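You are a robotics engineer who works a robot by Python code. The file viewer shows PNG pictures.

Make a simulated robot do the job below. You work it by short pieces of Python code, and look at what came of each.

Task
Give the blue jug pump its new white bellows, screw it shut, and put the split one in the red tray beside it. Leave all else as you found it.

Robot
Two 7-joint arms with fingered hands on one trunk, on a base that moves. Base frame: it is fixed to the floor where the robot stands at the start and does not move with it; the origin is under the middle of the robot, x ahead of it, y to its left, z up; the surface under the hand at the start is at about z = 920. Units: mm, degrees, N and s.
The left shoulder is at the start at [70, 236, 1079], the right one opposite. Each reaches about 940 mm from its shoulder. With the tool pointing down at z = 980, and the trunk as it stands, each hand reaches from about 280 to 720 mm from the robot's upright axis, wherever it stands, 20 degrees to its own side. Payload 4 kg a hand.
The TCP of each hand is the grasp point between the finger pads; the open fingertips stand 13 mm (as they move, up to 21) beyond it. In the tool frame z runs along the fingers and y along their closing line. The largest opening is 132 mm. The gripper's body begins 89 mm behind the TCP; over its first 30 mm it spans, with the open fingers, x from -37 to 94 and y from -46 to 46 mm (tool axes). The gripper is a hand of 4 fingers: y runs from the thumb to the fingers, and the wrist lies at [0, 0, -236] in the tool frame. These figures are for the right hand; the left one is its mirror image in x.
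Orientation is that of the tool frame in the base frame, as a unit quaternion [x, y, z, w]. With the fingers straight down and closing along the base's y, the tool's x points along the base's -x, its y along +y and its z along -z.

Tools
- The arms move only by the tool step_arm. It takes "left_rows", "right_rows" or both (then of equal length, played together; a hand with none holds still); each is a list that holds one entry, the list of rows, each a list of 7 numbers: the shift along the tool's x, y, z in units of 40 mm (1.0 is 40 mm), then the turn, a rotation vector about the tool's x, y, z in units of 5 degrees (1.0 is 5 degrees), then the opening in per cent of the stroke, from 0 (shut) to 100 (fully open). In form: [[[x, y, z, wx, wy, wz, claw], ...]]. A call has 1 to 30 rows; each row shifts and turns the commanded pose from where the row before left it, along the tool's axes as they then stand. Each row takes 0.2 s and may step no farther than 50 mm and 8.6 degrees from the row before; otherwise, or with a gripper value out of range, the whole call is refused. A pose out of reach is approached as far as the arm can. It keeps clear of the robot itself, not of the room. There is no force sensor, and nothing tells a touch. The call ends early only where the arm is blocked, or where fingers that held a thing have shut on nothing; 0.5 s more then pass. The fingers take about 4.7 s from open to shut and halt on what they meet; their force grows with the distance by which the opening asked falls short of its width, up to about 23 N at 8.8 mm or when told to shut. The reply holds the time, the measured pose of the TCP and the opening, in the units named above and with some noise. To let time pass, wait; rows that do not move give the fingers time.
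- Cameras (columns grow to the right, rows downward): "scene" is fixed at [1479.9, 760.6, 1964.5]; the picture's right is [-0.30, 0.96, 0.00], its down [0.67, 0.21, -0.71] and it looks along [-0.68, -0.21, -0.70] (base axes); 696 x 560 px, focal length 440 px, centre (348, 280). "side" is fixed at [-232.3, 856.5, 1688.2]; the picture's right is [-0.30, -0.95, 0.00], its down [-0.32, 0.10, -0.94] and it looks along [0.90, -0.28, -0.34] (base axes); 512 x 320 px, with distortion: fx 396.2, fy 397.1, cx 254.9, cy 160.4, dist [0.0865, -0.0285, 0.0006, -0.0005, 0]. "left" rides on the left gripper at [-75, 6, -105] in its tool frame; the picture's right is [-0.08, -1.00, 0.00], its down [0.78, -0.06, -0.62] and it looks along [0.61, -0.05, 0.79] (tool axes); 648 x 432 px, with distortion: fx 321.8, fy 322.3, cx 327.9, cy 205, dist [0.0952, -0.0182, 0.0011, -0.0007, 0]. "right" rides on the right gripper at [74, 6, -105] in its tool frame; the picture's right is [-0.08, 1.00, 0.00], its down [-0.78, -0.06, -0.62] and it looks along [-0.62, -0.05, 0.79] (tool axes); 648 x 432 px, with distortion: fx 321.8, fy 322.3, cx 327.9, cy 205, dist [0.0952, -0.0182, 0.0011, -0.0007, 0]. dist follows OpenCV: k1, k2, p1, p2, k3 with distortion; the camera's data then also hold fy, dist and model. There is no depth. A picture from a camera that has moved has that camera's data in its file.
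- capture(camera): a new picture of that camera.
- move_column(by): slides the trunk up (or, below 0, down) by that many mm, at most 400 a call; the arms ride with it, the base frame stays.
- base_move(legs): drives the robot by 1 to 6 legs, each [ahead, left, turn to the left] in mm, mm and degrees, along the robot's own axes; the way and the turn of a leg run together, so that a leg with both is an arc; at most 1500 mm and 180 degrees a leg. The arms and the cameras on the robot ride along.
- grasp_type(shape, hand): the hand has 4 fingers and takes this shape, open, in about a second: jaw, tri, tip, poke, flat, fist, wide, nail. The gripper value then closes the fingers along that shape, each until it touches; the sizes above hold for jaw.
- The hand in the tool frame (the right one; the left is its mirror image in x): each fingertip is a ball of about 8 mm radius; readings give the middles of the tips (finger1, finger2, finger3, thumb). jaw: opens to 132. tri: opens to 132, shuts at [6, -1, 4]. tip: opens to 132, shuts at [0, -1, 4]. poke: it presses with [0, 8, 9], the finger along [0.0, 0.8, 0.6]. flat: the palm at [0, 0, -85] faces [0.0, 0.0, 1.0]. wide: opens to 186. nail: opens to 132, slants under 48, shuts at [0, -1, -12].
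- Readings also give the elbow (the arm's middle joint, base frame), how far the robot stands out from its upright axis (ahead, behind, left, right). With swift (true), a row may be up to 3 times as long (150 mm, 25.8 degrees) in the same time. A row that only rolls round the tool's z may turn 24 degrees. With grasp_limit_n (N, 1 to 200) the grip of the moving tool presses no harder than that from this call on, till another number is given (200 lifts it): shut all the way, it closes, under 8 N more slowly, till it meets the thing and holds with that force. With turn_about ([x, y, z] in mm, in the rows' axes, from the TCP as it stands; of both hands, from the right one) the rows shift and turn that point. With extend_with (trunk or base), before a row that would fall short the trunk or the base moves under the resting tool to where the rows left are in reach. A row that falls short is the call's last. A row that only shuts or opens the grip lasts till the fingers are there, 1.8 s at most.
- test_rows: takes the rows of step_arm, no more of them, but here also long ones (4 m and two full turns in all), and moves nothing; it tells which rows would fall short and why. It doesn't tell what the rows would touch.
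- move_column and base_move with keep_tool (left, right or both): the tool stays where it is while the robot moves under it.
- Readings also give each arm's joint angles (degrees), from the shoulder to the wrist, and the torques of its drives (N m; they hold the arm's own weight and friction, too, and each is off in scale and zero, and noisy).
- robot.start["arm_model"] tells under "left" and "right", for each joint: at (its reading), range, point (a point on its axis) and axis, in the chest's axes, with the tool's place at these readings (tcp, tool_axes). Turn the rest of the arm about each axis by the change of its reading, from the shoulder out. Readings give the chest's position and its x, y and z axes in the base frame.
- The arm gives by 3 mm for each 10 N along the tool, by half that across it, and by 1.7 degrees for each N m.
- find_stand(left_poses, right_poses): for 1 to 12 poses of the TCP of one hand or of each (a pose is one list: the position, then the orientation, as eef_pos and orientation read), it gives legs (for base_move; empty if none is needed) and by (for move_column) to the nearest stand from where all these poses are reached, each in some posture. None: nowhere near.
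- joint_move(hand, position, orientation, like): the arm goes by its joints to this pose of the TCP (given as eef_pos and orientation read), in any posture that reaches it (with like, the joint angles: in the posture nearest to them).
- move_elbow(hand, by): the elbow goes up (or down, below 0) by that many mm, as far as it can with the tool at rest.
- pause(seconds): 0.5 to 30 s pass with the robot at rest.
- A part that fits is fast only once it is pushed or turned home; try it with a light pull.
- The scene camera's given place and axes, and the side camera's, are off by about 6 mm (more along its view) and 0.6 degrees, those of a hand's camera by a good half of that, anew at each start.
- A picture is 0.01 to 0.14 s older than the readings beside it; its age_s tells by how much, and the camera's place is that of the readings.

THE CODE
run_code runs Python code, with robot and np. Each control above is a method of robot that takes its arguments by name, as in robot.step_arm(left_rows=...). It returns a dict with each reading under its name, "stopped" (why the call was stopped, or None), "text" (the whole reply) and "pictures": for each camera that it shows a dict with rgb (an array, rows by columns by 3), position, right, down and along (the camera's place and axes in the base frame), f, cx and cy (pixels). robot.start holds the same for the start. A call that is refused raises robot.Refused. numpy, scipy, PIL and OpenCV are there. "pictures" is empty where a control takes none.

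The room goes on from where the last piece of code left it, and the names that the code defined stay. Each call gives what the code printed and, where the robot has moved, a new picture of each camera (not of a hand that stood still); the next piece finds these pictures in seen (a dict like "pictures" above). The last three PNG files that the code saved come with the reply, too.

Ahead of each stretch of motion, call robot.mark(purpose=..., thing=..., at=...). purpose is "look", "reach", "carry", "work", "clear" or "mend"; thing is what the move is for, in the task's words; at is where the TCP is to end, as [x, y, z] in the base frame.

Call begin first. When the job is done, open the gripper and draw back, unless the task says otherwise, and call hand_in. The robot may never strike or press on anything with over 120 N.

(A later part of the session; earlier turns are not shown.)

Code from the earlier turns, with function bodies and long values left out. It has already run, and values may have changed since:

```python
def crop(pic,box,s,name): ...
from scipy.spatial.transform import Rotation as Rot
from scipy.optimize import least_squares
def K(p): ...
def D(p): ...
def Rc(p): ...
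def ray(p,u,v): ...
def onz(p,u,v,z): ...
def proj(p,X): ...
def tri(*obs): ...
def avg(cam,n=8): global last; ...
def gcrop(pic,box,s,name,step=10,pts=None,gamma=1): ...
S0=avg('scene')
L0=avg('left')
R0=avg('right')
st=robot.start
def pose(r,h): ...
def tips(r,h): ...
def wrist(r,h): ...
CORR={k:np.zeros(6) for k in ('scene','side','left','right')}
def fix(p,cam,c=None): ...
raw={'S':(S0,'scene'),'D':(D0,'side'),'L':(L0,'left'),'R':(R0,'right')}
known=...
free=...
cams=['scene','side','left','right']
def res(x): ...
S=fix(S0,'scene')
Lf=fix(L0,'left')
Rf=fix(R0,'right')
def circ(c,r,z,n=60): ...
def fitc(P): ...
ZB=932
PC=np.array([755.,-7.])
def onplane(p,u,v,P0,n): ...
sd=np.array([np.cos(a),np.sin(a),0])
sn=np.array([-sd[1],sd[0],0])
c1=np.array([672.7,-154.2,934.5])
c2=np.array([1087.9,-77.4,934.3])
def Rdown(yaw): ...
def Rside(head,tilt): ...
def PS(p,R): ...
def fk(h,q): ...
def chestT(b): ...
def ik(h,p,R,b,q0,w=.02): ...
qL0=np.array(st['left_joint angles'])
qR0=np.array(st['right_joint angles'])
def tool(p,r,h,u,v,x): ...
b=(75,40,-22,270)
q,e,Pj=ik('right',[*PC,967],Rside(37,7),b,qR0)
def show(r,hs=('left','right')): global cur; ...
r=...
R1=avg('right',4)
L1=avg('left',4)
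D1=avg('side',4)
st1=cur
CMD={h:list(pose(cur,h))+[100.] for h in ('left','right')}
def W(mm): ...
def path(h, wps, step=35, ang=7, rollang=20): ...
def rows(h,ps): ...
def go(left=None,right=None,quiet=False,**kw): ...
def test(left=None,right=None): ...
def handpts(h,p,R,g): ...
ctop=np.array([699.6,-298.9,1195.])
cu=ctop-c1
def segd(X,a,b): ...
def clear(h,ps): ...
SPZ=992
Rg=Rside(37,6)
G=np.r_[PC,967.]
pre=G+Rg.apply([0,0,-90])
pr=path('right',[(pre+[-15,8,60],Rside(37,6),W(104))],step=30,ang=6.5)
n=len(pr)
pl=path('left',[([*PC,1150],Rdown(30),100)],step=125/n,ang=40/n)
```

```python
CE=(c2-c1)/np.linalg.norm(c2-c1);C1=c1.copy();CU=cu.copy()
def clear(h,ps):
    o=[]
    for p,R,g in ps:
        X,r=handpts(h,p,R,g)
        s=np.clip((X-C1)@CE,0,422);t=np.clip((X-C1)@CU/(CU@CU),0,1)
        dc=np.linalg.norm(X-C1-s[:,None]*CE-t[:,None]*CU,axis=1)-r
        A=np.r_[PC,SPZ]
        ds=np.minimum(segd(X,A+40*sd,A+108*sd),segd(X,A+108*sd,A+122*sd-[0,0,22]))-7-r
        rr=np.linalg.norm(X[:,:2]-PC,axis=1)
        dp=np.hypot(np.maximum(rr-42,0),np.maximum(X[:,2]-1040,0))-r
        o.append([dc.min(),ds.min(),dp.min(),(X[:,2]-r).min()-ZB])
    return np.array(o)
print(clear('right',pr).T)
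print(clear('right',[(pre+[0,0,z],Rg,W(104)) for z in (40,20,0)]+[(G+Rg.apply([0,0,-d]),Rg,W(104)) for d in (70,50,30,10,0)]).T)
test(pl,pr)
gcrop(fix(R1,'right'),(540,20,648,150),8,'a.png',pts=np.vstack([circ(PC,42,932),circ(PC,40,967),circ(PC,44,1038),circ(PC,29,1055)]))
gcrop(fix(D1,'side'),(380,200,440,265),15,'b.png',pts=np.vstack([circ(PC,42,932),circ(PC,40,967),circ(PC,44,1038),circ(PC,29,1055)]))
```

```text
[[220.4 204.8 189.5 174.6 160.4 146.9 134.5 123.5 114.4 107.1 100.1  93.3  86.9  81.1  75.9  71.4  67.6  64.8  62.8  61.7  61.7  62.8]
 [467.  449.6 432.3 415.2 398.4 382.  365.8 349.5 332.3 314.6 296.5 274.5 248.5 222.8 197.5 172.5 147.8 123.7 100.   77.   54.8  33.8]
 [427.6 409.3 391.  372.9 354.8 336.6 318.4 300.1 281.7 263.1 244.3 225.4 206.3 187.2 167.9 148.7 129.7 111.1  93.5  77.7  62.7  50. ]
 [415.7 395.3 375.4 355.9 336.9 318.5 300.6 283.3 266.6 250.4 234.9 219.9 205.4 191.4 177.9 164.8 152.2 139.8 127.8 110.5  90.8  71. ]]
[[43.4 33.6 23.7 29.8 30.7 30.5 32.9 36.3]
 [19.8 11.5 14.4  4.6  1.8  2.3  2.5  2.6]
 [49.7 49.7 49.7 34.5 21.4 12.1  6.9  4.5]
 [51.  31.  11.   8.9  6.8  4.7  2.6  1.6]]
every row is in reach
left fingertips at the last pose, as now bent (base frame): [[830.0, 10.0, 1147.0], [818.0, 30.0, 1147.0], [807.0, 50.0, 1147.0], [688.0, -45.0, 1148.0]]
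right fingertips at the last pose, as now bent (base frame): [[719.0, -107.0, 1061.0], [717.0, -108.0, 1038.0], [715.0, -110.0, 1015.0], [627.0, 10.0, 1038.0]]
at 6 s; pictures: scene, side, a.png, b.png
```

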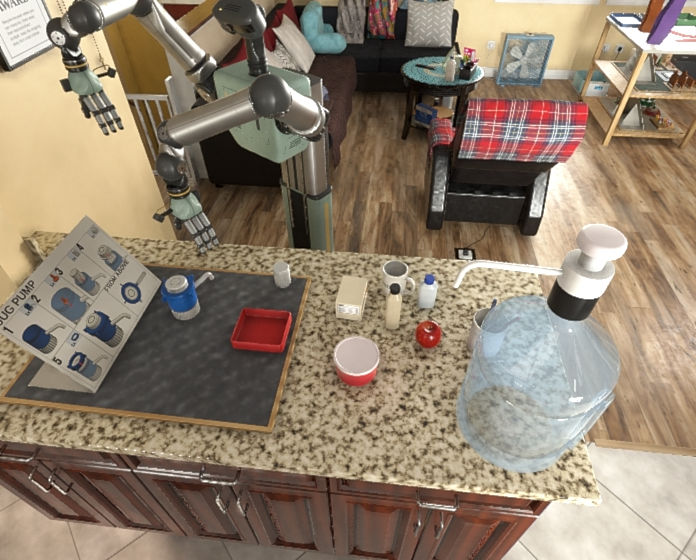

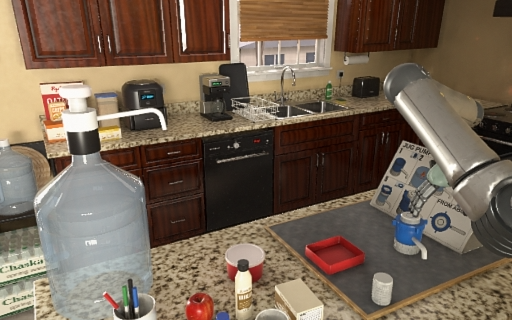

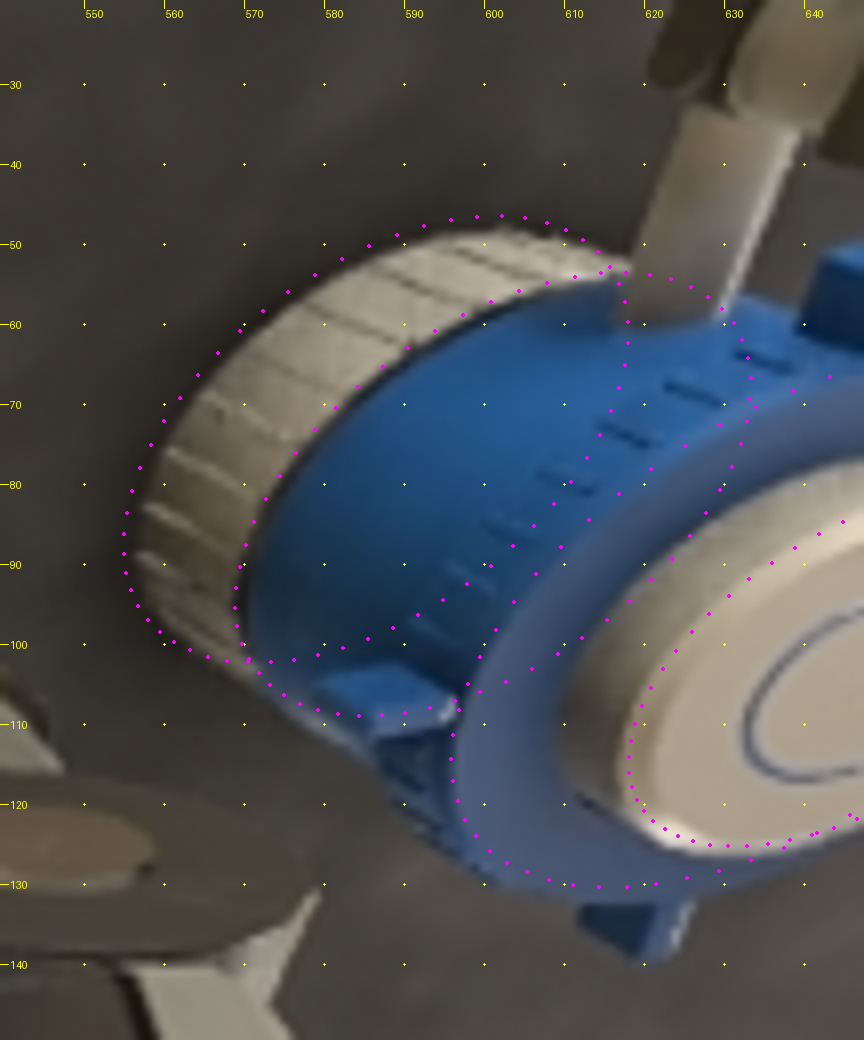

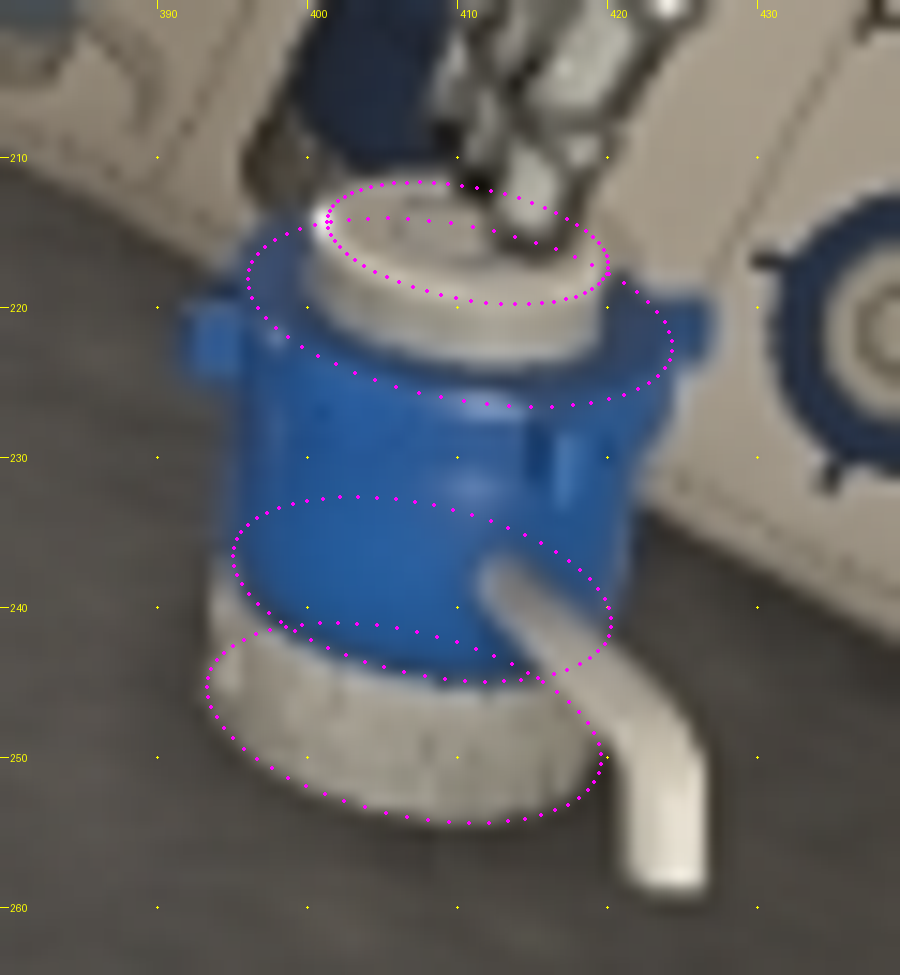

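```python
def hh(a,b):
    X,r=handpts('left',*a);Y,s=handpts('right',*b)
    return (np.linalg.norm(X[:,None]-Y[None],axis=2)-r[:,None]-s[None]).min()
dm=min(hh(a,b) for a,b in zip(pl,pr));print(dm)
assert dm>20
robot.mark(purpose='reach',thing='blue jug pump',at=[755,-7,967])
r=go(pl,pr);print(r['right_elbow'],r['right_fingertips'],r['chest position'])
```

```text
56.42548039101035
t 11.9 stopped None
left [ 754.6   -6.6 1151.8] yaw 30.0 z [-0.006, 0.001, -1.0] w 131.6 q [124.4, 15.6, -139.2, 72.3, -62.9, 42.8, -165.6] tau [22.22, 0.17, 5.5, -5.15, 0.09, -0.19, 0.01]
right [ 668.7  -52.6 1039.3] yaw 307.3 z [0.791, 0.602, -0.109] w 103.8 q [51.9, 30.2, -89.7, 97.4, 13.2, -5.8, 145.3] tau [15.22, -0.29, 10.36, 7.85, 2.02, 0.72, 0.14]
  err [-0.4  0.4  1.8] [ 0.1  0.4 -0. ]
  err [0.2 0.3 2.9] [-0.3  0.1  0.3]
[228.1, -434.6, 1154.7] [[23.2, 59.7, 5.2], [0.4, 59.3, 4.4], [-23.0, 59.8, 3.9], [0.1, -61.2, 2.5]] [79.8, 39.1, 1348.0]
at 12 s; pictures: scene, right, left, side
```

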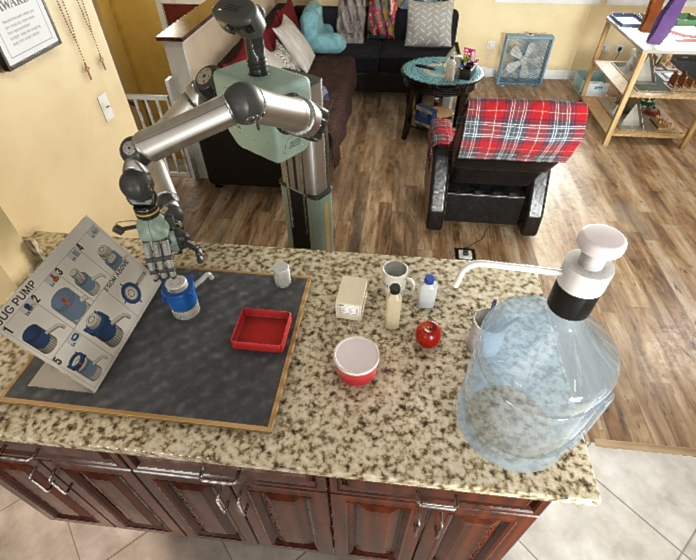

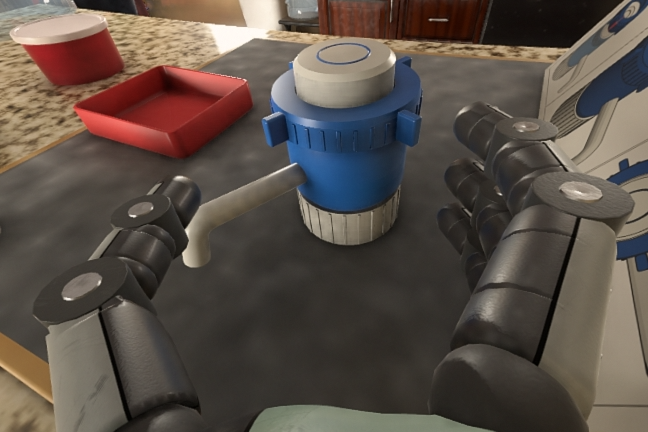

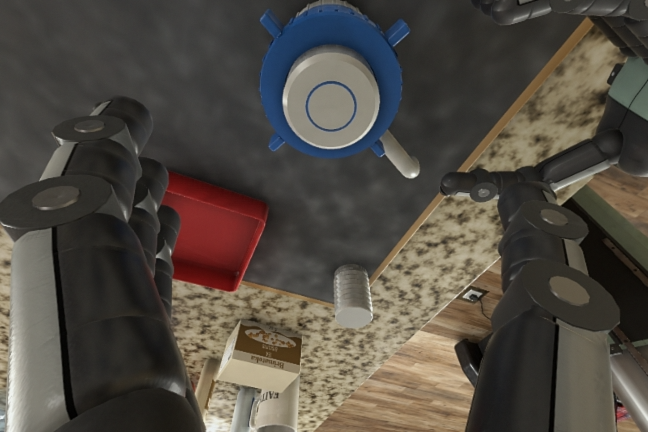

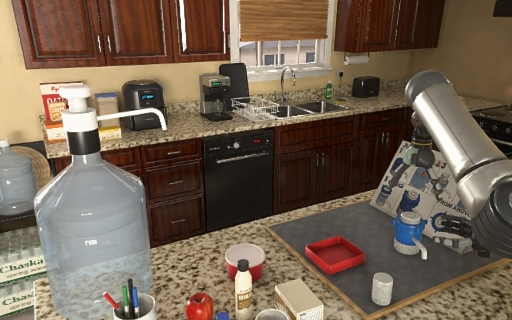

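```python
R2=avg('right',8);L2=avg('left',8);st2=cur
Rf=fix(R2,'right');Lf=fix(L2,'left')
pts=np.vstack([circ(PC,41,932),circ(PC,40,967),circ(PC,44,1038),circ(PC,29,1055)])
gcrop(Rf,(170,25,440,280),4.5,'a.png',pts=pts)
gcrop(Lf,(245,0,435,190),6,'b.png',pts=pts)
print(last.keys(), R2['position'],seen['right']['position'])
```

```text
dict_keys(['stopped', 'text', 'taken', 'pictures']) [ 596.9 -116.4 1124.5] [ 596.9 -116.4 1124.5]
at 12 s; pictures: a.png, b.png
```

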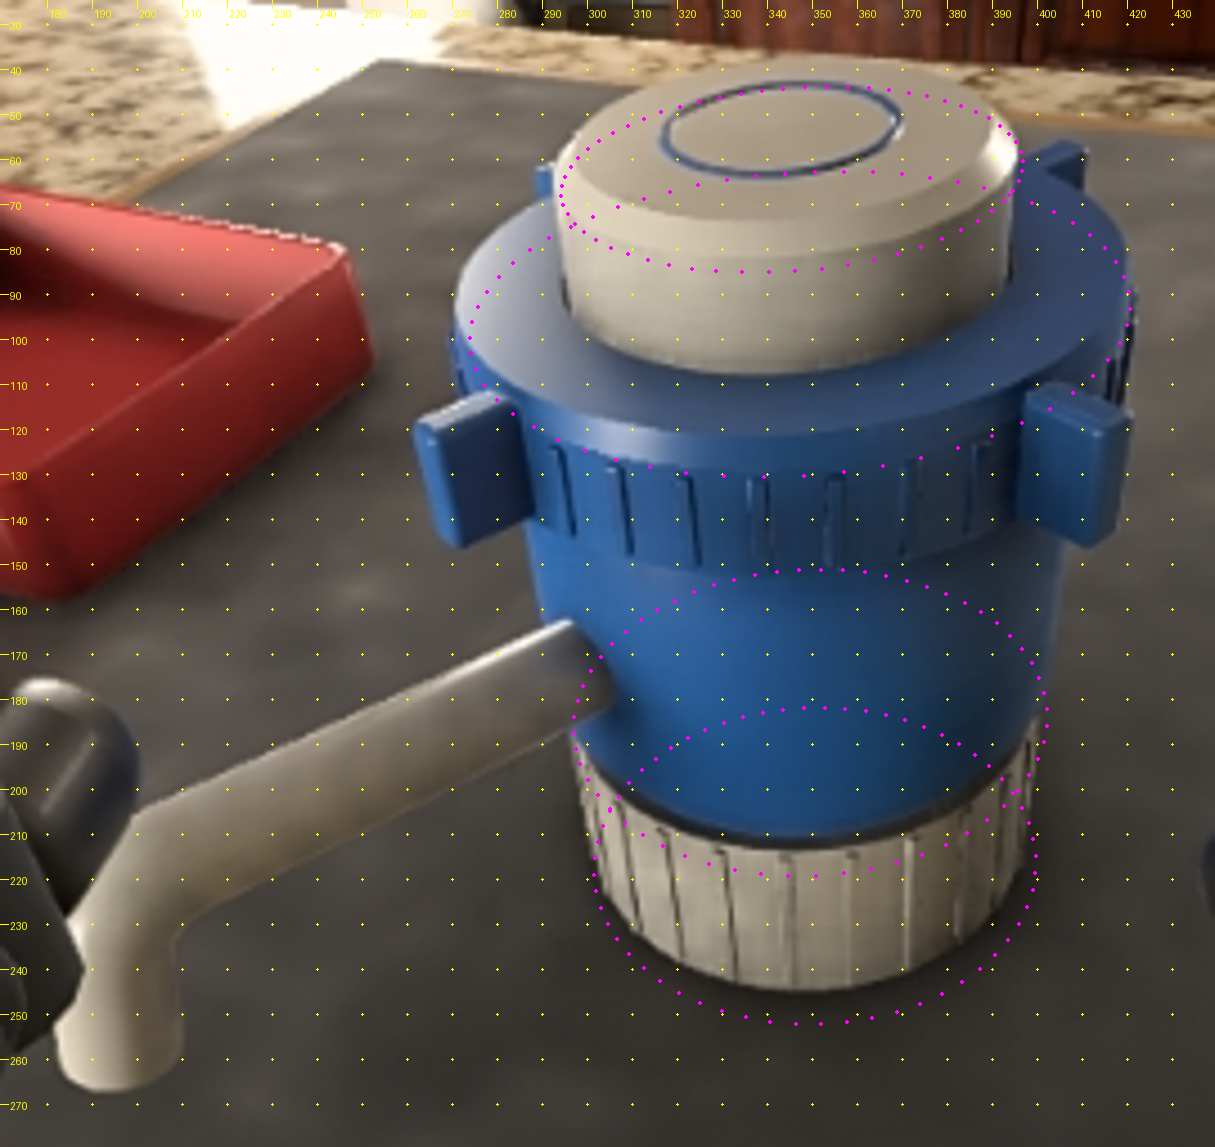

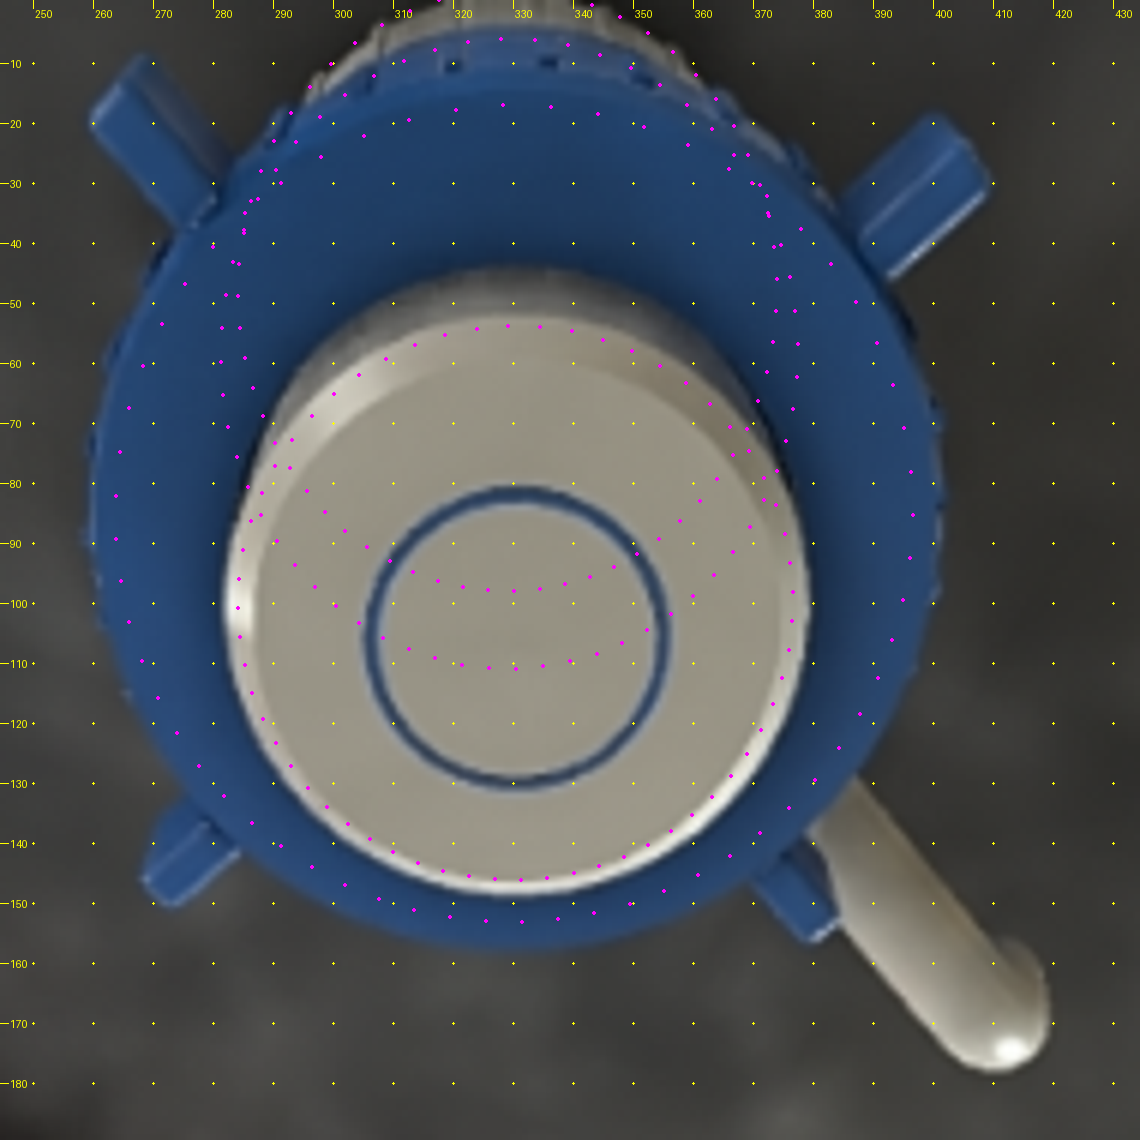

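```python
gcrop(Rf,(60,25,280,170),6,'a.png')
gcrop(Lf,(150,150,520,340),3.8,'b.png',pts=tips(st2,'right'))
gcrop(fix(R1,'right'),(310,50,510,290),5,'c.png')
```

```text
at 12 s; pictures: a.png, b.png, c.png
```

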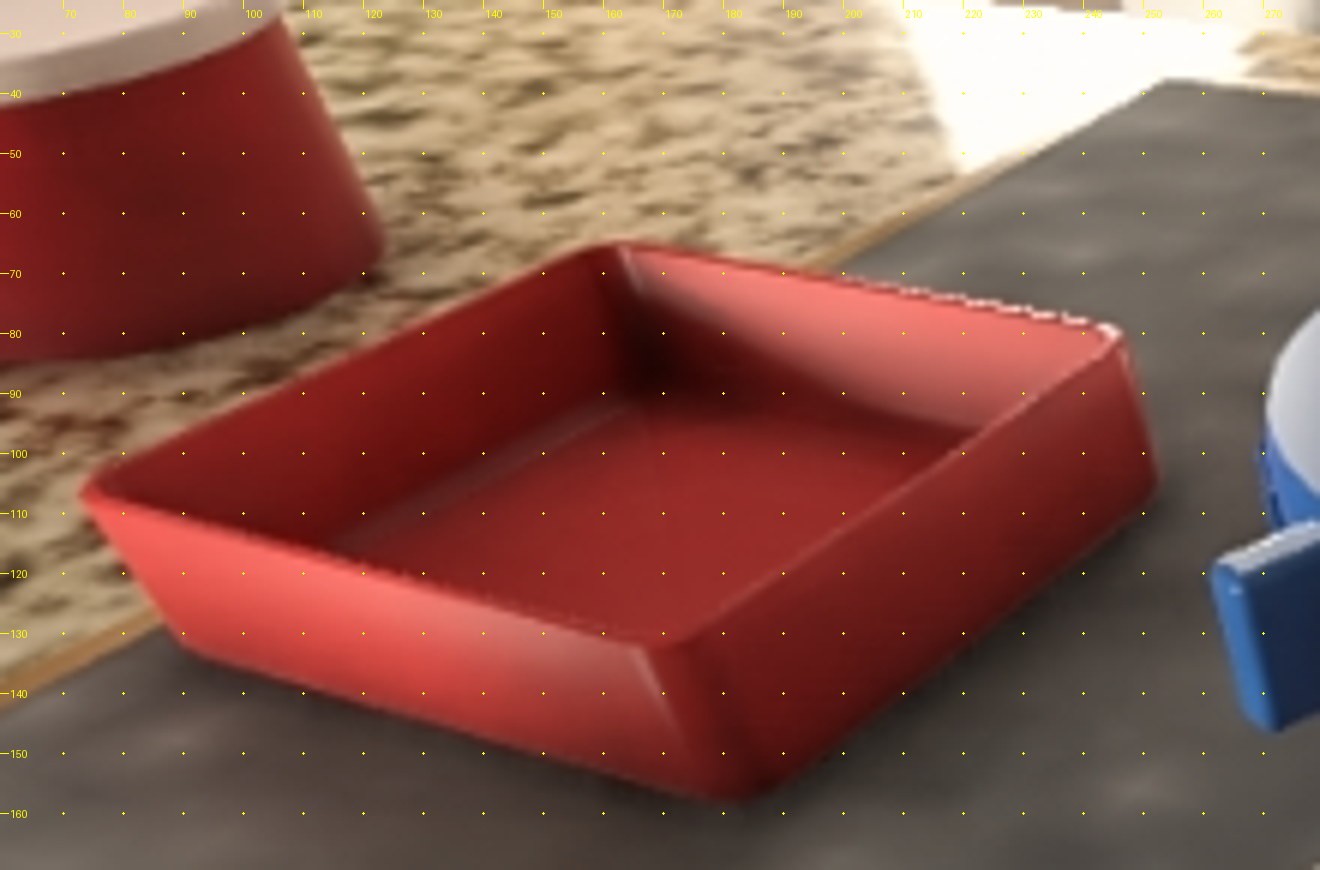

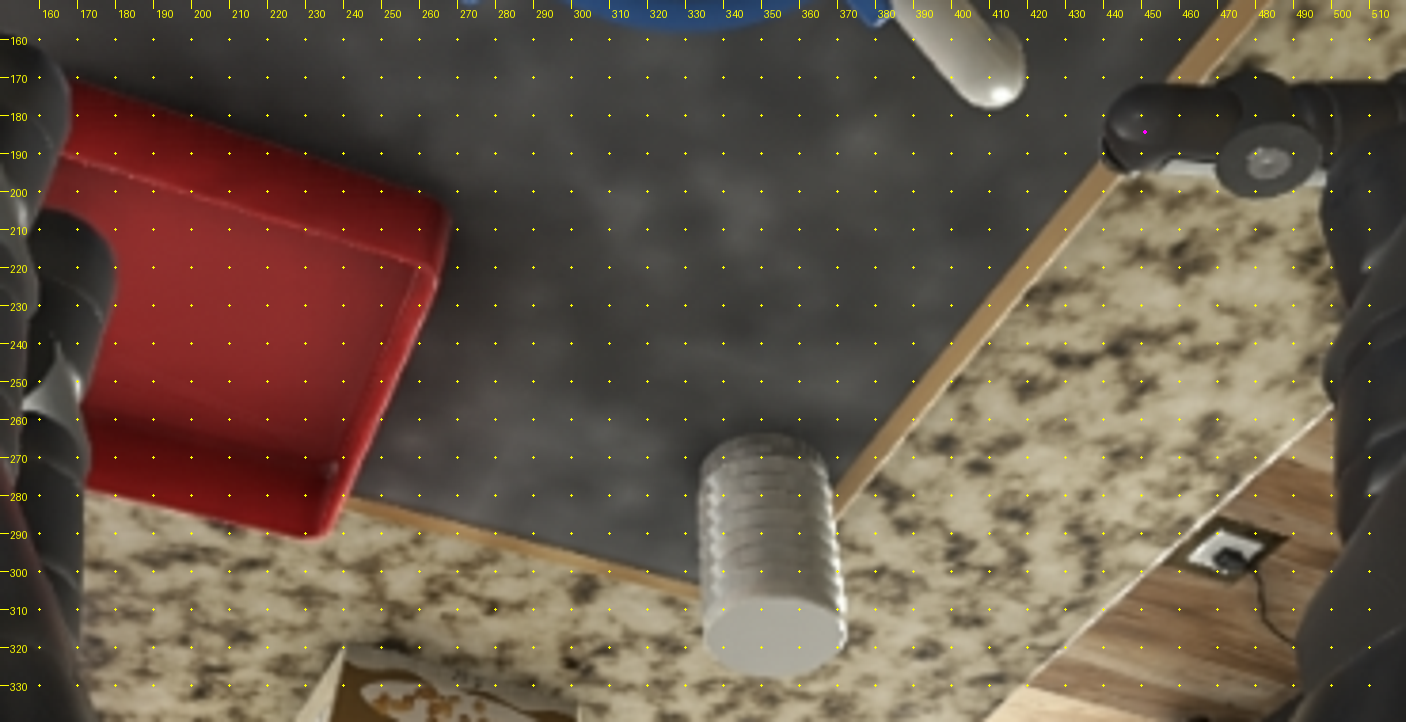

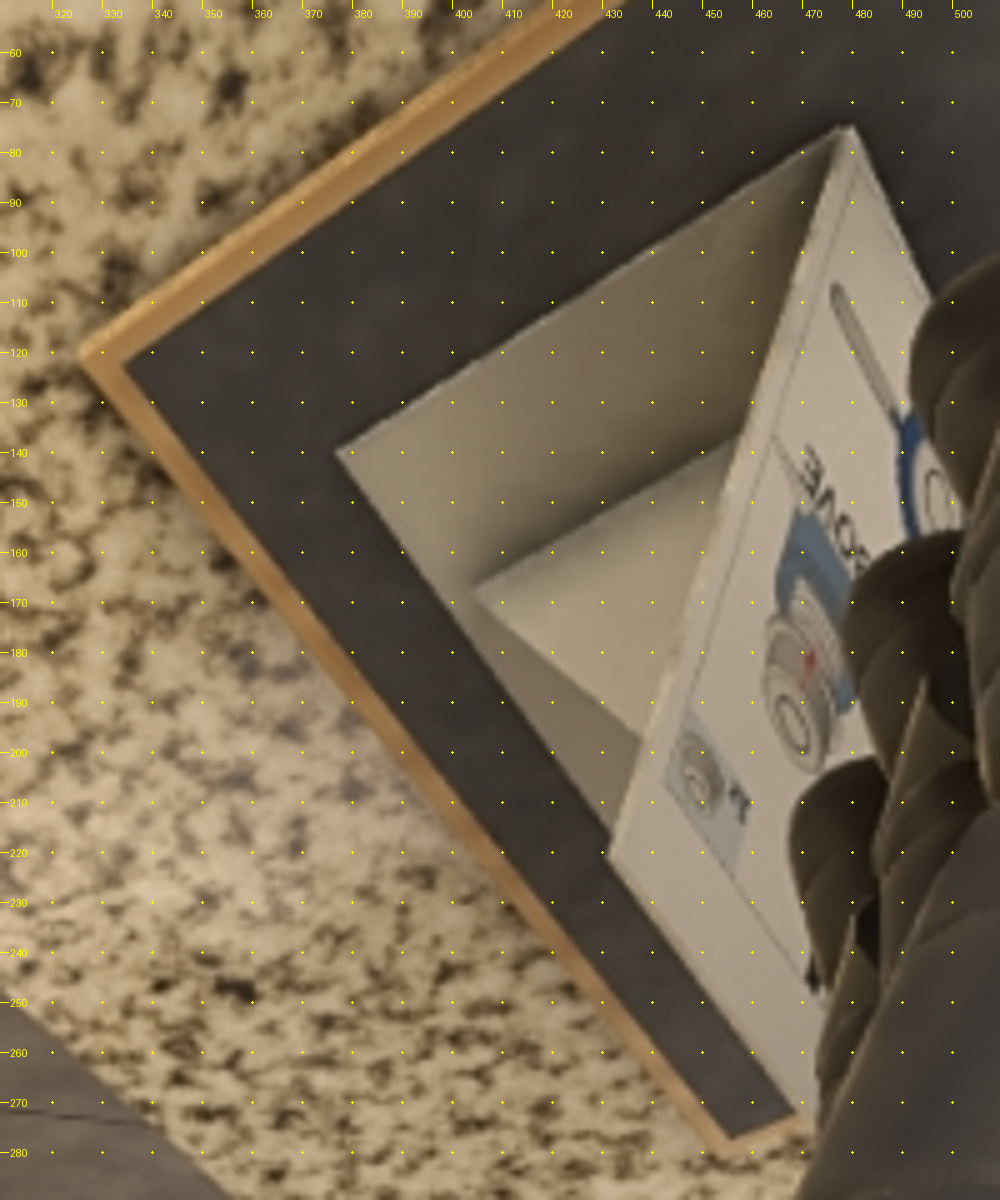

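```python
def ball(p,X,r,n=24):
    d=X-p['position'];d/=np.linalg.norm(d);a=np.cross(d,[0,0,1]);a/=np.linalg.norm(a);b=np.cross(d,a)
    t=np.linspace(0,2*np.pi,n,endpoint=False); return X+r*(np.outer(np.cos(t),a)+np.outer(np.sin(t),b))
gcrop(R2,(100,85,560,270),3.2,'a.png',step=20,pts=np.vstack([ball(R2,X,9) for X in tips(st2,'right')]),gamma=.6)
gcrop(L2,(80,85,580,270),3,'b.png',step=20,pts=np.vstack([ball(L2,X,9) for X in tips(st2,'left')]),gamma=.6)
for h,p,r in (('right',R2,st2),('right',R1,st1),('right',R0,st),('left',L2,st2),('left',L1,st1),('left',L0,st)):
    P0,R=pose(r,h);print(h,R.inv().apply(p['position']-P0),np.round(R.inv().apply(p['along']),3).tolist())
```

```text
right [  74.3    7.6 -104.5] [-0.613, -0.046, 0.789]
right [  73.8    7.2 -105.8] [-0.615, -0.049, 0.787]
right [  72.1    5.2 -103.6] [-0.614, -0.047, 0.788]
left [ -75.9    6.6 -103.2] [0.616, -0.048, 0.786]
left [ -77.     5.9 -103.9] [0.616, -0.047, 0.787]
left [ -76.3    5.3 -105.4] [0.615, -0.045, 0.788]
at 12 s; pictures: a.png, b.png
```

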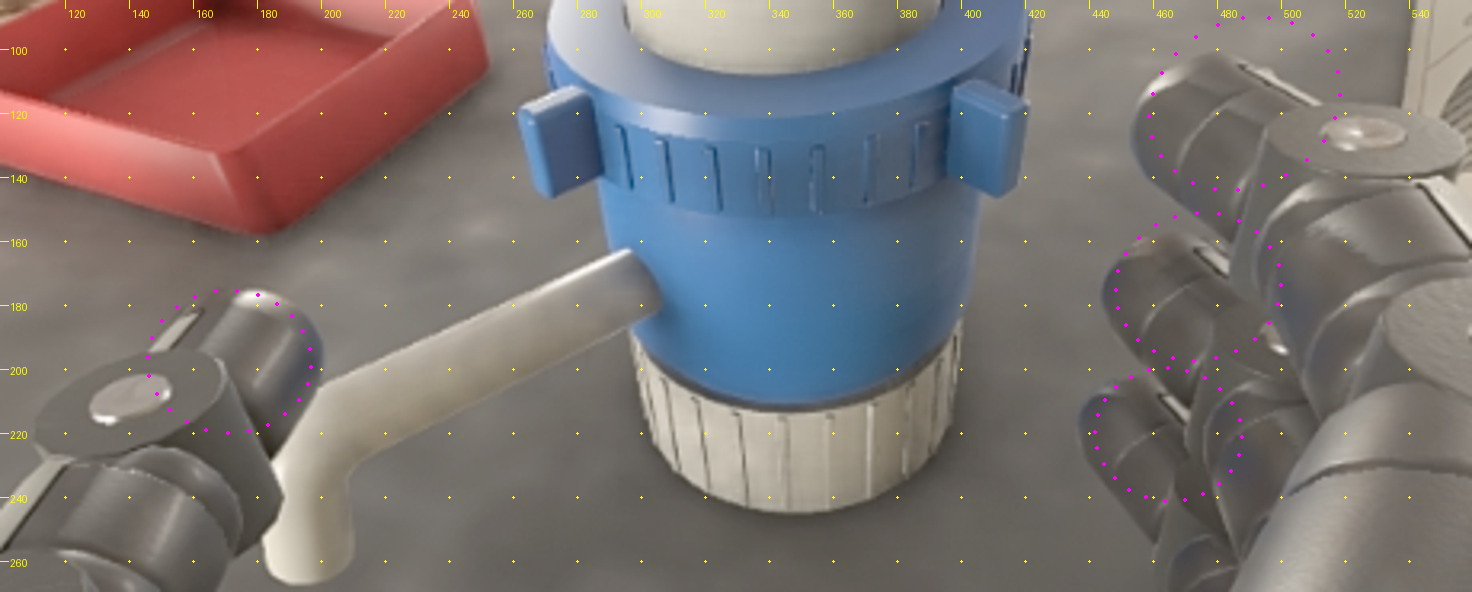

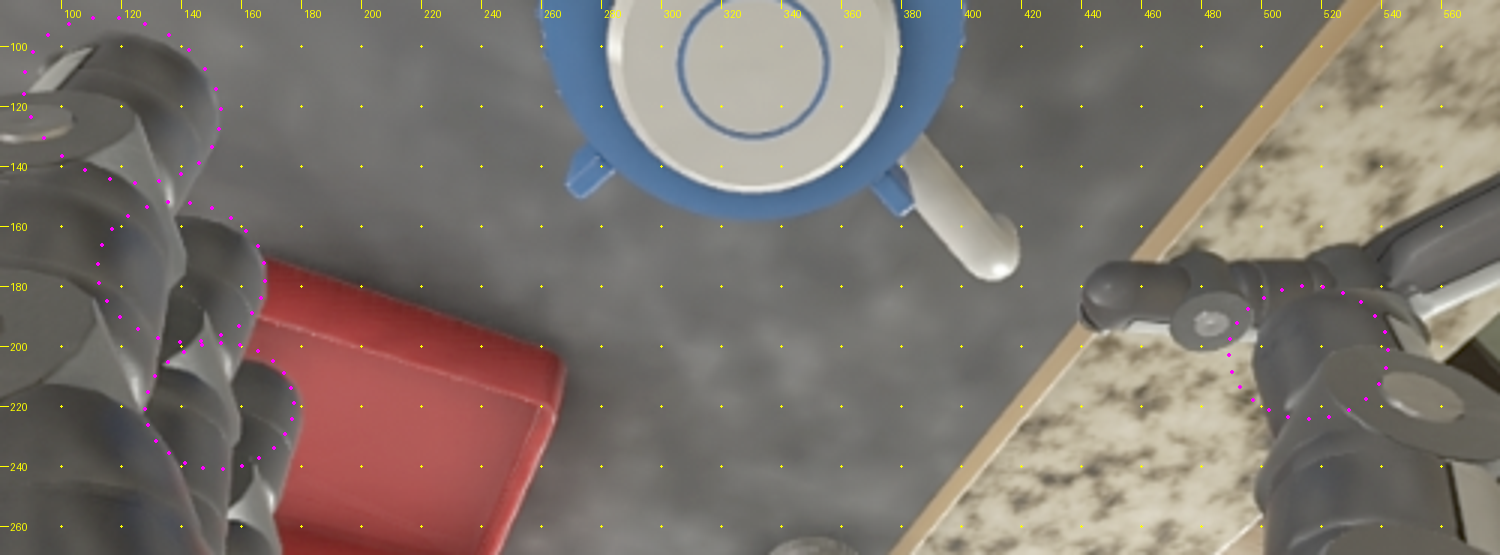

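```python
raw.update({'R1':(R1,'right'),'R2':(R2,'right'),'L1':(L1,'left'),'L2':(L2,'left')})
free['bc2'].append(('R2',253.5,37.7)); free['c1'].append(('R1',480,75))
free['bel'].append(('L2',353.7,317.5))
free['c3']=[('R',219,237),('R1',376.3,140)]
free['ct']=[('S',86.3,215),('R1',432.5,222)]
free['wa']=[('R2',263.5,119.3),('L2',381.8,154.3),('S',191.7,274.5),('D',417.3,228.6)]
free['wb']=[('R2',417,118.7),('L2',406.8,26.5),('R1',596,108.3),('S',162.7,278.5)]
free['wc']=[('R2',408.3,56.5),('L2',262.7,16.5),('R1',622,139)]
free['wd']=[('R2',290.5,61),('L2',270.5,148.3),('D',391.5,219.8)]
known2=known+[('L2',tips(st2,'right')[3],451.5,183.3)]
names=list(free)
X0=[tri(*[(raw[c][0],u,v) for c,u,v in free[n]])[0] for n in names]
circs={'mark':(15,1058,[('R2',317,55),('R2',369,51),('R2',346,43),('R2',339,63.5),('L2',330.5,81.7),('L2',330.7,130),('L2',306.2,105.5),('L2',355,105.5)]),
'base':(40,932,[('R2',347,244.6),('R2',310,231),('R2',320,238.5),('R2',371,240.5),('R2',383,234),('R2',395,220.5),('R1',560,76.5),('R1',556.5,89),('R1',578,57),('R1',600,48.3),('S',177,318.6),('S',183,319.7),('S',190,318.3),('S',195,315),('D',400,252.5),('D',405,254),('D',411,254.5),('D',416,253.3)]),
'ringtop':(44,1040,[('R2',340,121.3),('R2',310,118),('R2',370,118.3),('R2',271.5,89),('R2',418,78),('L2',330,157.3),('L2',260,85),('L2',400,80),('L2',330,14)]),
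'btn':(29,1055,[('R2',292.7,64),('R2',395.8,58),('R2',336,81.3),('L2',330,52),('L2',281.5,100),('L2',379.3,100),('L2',330,148.7)])}
def res(x):
    C={k:x[6*i:6*i+6] for i,k in enumerate(cams)}; pc=x[24:26];cz=x[26:34].reshape(-1,2);X=x[34:].reshape(-1,3)
    Pq={k:fix(p,c,C[c]) for k,(p,c) in raw.items()}
    r=[]
    for k in cams:
        s=1 if k in('scene','side') else .5
        r+=list(C[k]/(s*np.array([4,4,7,.4,.4,.4])))
    for c,Xk,u,v in known2: r+=list((proj(Pq[c],Xk)[0]-[u,v])/(.7 if c in 'SD' else 1.5))
    for n,Xk in zip(names,X):
        for c,u,v in free[n]: r+=list((proj(Pq[c],Xk)[0]-[u,v])/(.6 if c in 'SD' else .8))
    for (k,(_,_,ob)),(rr,z) in zip(circs.items(),cz):
        for c,u,v in ob: r.append((np.linalg.norm(onz(Pq[c],u,v,z)[:2]-pc)-rr)/(2 if c in 'SD' else .5))
    r+=[(X[0,2]-X[1,2])/.5,(X[2,2]-X[3,2])/.5,(X[0,2]-X[2,2]+1.5)/2,(X[0,2]-cz[1,1])/1]
    return np.array(r)
sol=least_squares(res,np.r_[np.zeros(24),PC,np.ravel([v[:2] for v in circs.values()]),np.ravel(X0)],loss='soft_l1')
for i,k in enumerate(cams): CORR[k]=sol.x[6*i:6*i+6]; print(k,np.round(CORR[k],2).tolist())
PC=sol.x[24:26].copy();print(PC,sol.x[26:34])
for n,X in zip(names,sol.x[34:].reshape(-1,3)): print(n,X,round(np.degrees(np.arctan2(*(X[:2]-PC)[::-1])),1),np.linalg.norm(X[:2]-PC).round(1))
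print(sol.fun)
Rf=fix(R2,'right');Lf=fix(L2,'left');S=fix(S0,'scene');Dd=fix(D1,'side')
print('spout dir',[np.degrees(np.arctan2(*(onz(p,u,v,994)[:2]-PC)[::-1])) for p,u,v in [(Lf,397,153),(fix(L1,'left'),296,40)]])
for u,v in [(296,162.5),(296,186.5),(250,184.5),(250,209.5),(200,205.5),(209,232),(195,267),(181.7,255),(210,255)]:
    X=onplane(Rf,u,v,[*PC,0],sn); print(u,v,X,np.linalg.norm(X[:2]-PC).round(1))
```

```text
scene [-1.01, -0.88, -0.45, -0.09, 0.39, -0.12]
side [1.69, 5.98, -11.14, -0.04, -0.01, -0.02]
left [-3.78, -0.5, 1.94, -0.06, 0.1, -0.08]
right [1.79, -0.94, -5.07, -0.1, -0.05, 0.19]
[756.6  -4.6] [  15.1 1059.4   40.8  933.3   45.2 1041.6   30.1 1056.1]
bc [509.2 304.3 933.2] 128.7 395.7
bc2 [1036.8  401.6  933.1] 55.4 493.5
c1 [ 673.8 -153.6  936.9] -119.1 170.4
c2 [1088.5  -75.1  936.8] -12.0 339.3
bel [ 553.3  234.4 1003.8] 130.4 313.7
t1 [692.3 322.8 967.2] 101.1 333.6
t2 [723.6 179.9 967.4] 100.1 187.4
t3 [846.  203.7 966.5] 66.8 226.7
t4 [818.5 347.7 968.7] 80.0 357.7
sp [638.1  24.5 972.3] 166.2 122.0
c3 [ 708.1 -341.7  936. ] -98.2 340.6
ct [ 702.2 -300.7 1197.2] -100.4 301.1
wa [ 700.     9.8 1040.7] 165.7 58.4
wb [ 741.9  -60.9 1040.2] -104.6 58.2
wc [ 812.7  -19.1 1040.7] -14.6 58.0
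wd [ 770.9   52.3 1040.4] 75.9 58.6
[ -0.3  -0.2  -0.1  -0.2   1.   -0.3   0.4   1.5  -1.6  -0.1  -0.   -0.   -1.9  -0.3   0.6  -0.3   0.5  -0.4   0.9  -0.5  -1.4  -0.5  -0.3   0.9   0.3   0.9
   0.4   0.9   0.3  -0.2   0.4  -0.   -0.1   0.8   0.1   0.8   0.4   0.9   2.9   0.1   1.1  -1.1   0.4  -0.1   0.1  -0.4  -0.5  -0.5  -1.2   0.1  -0.   -0.3
  -1.4   0.8   1.2  -0.3  -0.1   0.8  -1.2   0.1  -0.2  -0.5  -0.7  -0.3  -0.6  -0.3  -0.5  -0.2  -0.1   0.3  -0.2  -0.4  -0.1  -0.1  -0.2   0.1   0.8   0.7
   1.   -0.6   0.4   0.3   0.5  -0.3  -0.6  -0.4  -0.9   0.4  -0.3  -0.3  -0.3   0.3  -0.3  -0.3   0.6   0.3  -2.1  -0.2   0.3  -0.6   0.4   0.3  -0.1   0.6
  -0.4  -0.7  -0.3   0.    0.3  -0.   -0.1   1.2 -11.6   2.1   1.3   0.3  -0.5  -0.1   0.1  -0.1  -0.3   0.4   0.4   0.   -0.2   0.5   1.    1.   -0.   -0.2
   0.6   0.9  -0.5  -0.   -0.5  -0.1  -0.4  -0.2   0.3  -0.3  -0.4   0.4   0.2   1.6  -0.8  -0.    0.1  -0.1  -0.2  -1.    0.7   0.6   0.4  -0.1   0.   -1.9
   1.1   0.2  -0.5   0.1   0.2  -0.    0.1  -0.7   0.4   0.1  -0.8   0.2   0.2   0.4   0.2   0.1  -1.1  -0.1]
spout dir [np.float64(166.09616919302906), np.float64(166.26991297827027)]
296 162.5 [ 715.1    6.5 1003.3] 42.9
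296 186.5 [712.    7.4 984.5] 46.1
250 184.5 [ 682.5   15.3 1004.1] 76.7
250 209.5 [677.7  16.6 985.9] 81.6
200 205.5 [ 652.8   23.2 1006.5] 107.4
209 232 [650.9  23.7 985.5] 109.4
195 267 [635.4  27.9 964.9] 125.5
181.7 255 [632.8  28.6 979.6] 128.2
210 255 [645.7  25.2 967.6] 114.8
at 12 s; pictures: none, as the robot has not moved
```

```python
ZB=933;SPZ=995;PC=np.array([756.2,-5.3])
a=np.radians(166.1);sd=np.array([np.cos(a),np.sin(a),0]);sn=np.array([-sd[1],sd[0],0])
def cpose(h,p=None):
    p=p or robot.capture(camera=h)['pictures'][h]
    s=1 if h=='right' else -1
    al=np.array([-s*.6153,-.0468,.787]);al/=np.linalg.norm(al)
    rt=np.array([-.0772,s*.997,0]);rt-=al*(rt@al);rt/=np.linalg.norm(rt)
    M=np.array([rt,np.cross(al,rt),al])
    R=Rot.from_matrix(Rc(p).T@M)
    return np.array(p['position'])-R.apply([74 if s>0 else -75.3,6,-104.8]),R
def sync(h):
    p,R=cpose(h);print('sync',h,p-CMD[h][0],np.degrees((R*CMD[h][1].inv()).as_rotvec()));CMD[h][:2]=[p,R]
def dev(h):
    p,R=cpose(h);print('dev',h,p,p-CMD[h][0],np.degrees((R*CMD[h][1].inv()).as_rotvec()))
sync('left');sync('right')
Rg=Rside(38,5); G=np.r_[PC,969.5]
pre=G+Rg.apply([0,0,-88])
pr=path('right',[(pre+[-2,0,12],Rg,None,20),(G+Rg.apply([0,0,-78]),Rg,None,15),(G+Rg.apply([-1.5,0,-60]),Rg,None,12)])
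print(clear('right',pr).T)
print(clear('right',[(G+Rg.apply([0,0,-d]),Rg,W(104)) for d in (50,30,10,0)]).T)
robot.mark(purpose='reach',thing='blue jug pump',at=G.tolist())
r=go(right=pr);dev('right')
```

```text
sync left [0.2 0.2 0.2] [0.1 0.4 0.1]
sync right [ 1.7 -0.7  3.4] [-0.1 -0.   0.1]
[[52.4 41.4 30.  28.6 26.9 29.5 29.1]
 [20.3 11.2 10.7  9.   9.4  6.2  4.8]
 [49.3 49.  49.1 44.8 40.7 34.1 28. ]
 [56.7 39.7 22.8 16.4  9.9  8.4  6.9]]
[[28.6 28.6 32.6 36.2]
 [ 3.2  3.6  3.8  3.9]
 [21.7 12.2  7.   4.6]
 [ 7.5  5.8  4.   3.2]]
t 13.8 stopped None
right [706.7 -41.5 973.4] yaw 307.9 z [0.786, 0.612, -0.084] w 103.8 q [48.1, 20.6, -90.1, 78.4, 16.1, 5.5, 144.5] tau [16.02, -1.95, 9.17, 7.92, 2.14, 0.7, 0.14]
  err [-2.3  0.7  0.2] [ 0.1 -0.2 -0.1]
dev right [708.2 -42.4 974.6] [-0.8 -0.2  1.3] [ 0.1 -0.2 -0.1]
at 14 s; pictures: scene, right, side
```

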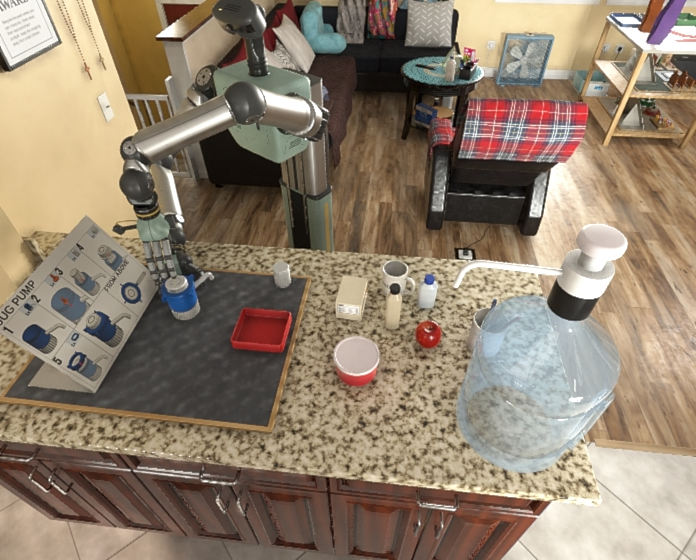

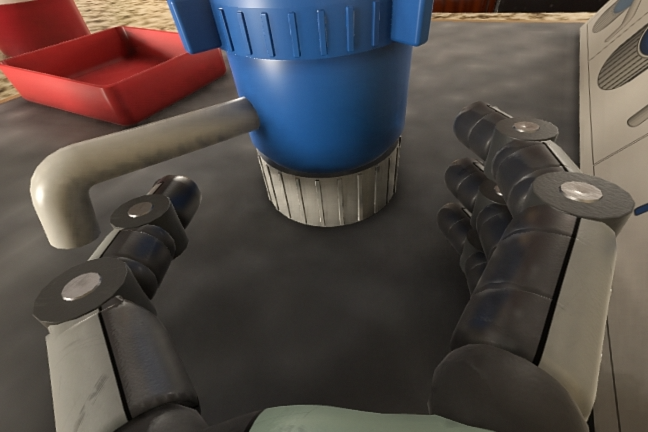

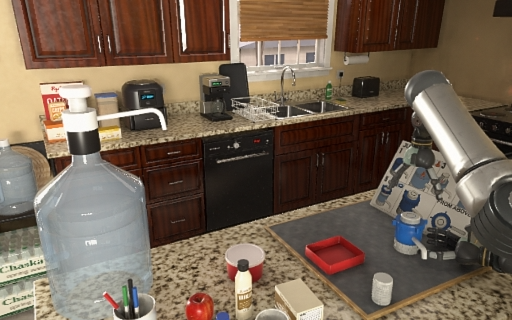

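```python
R3=avg('right',4);L3=avg('left',4);Rf=fix(R3,'right')
A=np.r_[PC,SPZ]
def pumppts(): return np.vstack([circ(PC,40.8,933),circ(PC,40,969),circ(PC,45.2,1022),circ(PC,45.2,1041.5),[A+t*sd for t in range(40,110,5)]])
gcrop(Rf,(0,0,648,432),2,'a.png',step=50,pts=pumppts())
gcrop(fix(L3,'left'),(230,0,648,260),3,'b.png',step=50)
print(tri((fix(R2,'right'),209,232),(Rf,88,189)),tri((fix(R2,'right'),296,162.5),(Rf,245,97)),tri((fix(R2,'right'),296,186.5),(Rf,251,131)))
```

```text
(array([650.9,  22.7, 986.9]), [0.5, 0.5]) (array([721.8,  12.7, 997.2]), [0.7, 0.7]) (array([715.7,   8.6, 982.9]), [2.1, 2.1])
at 14 s; pictures: a.png, b.png
```

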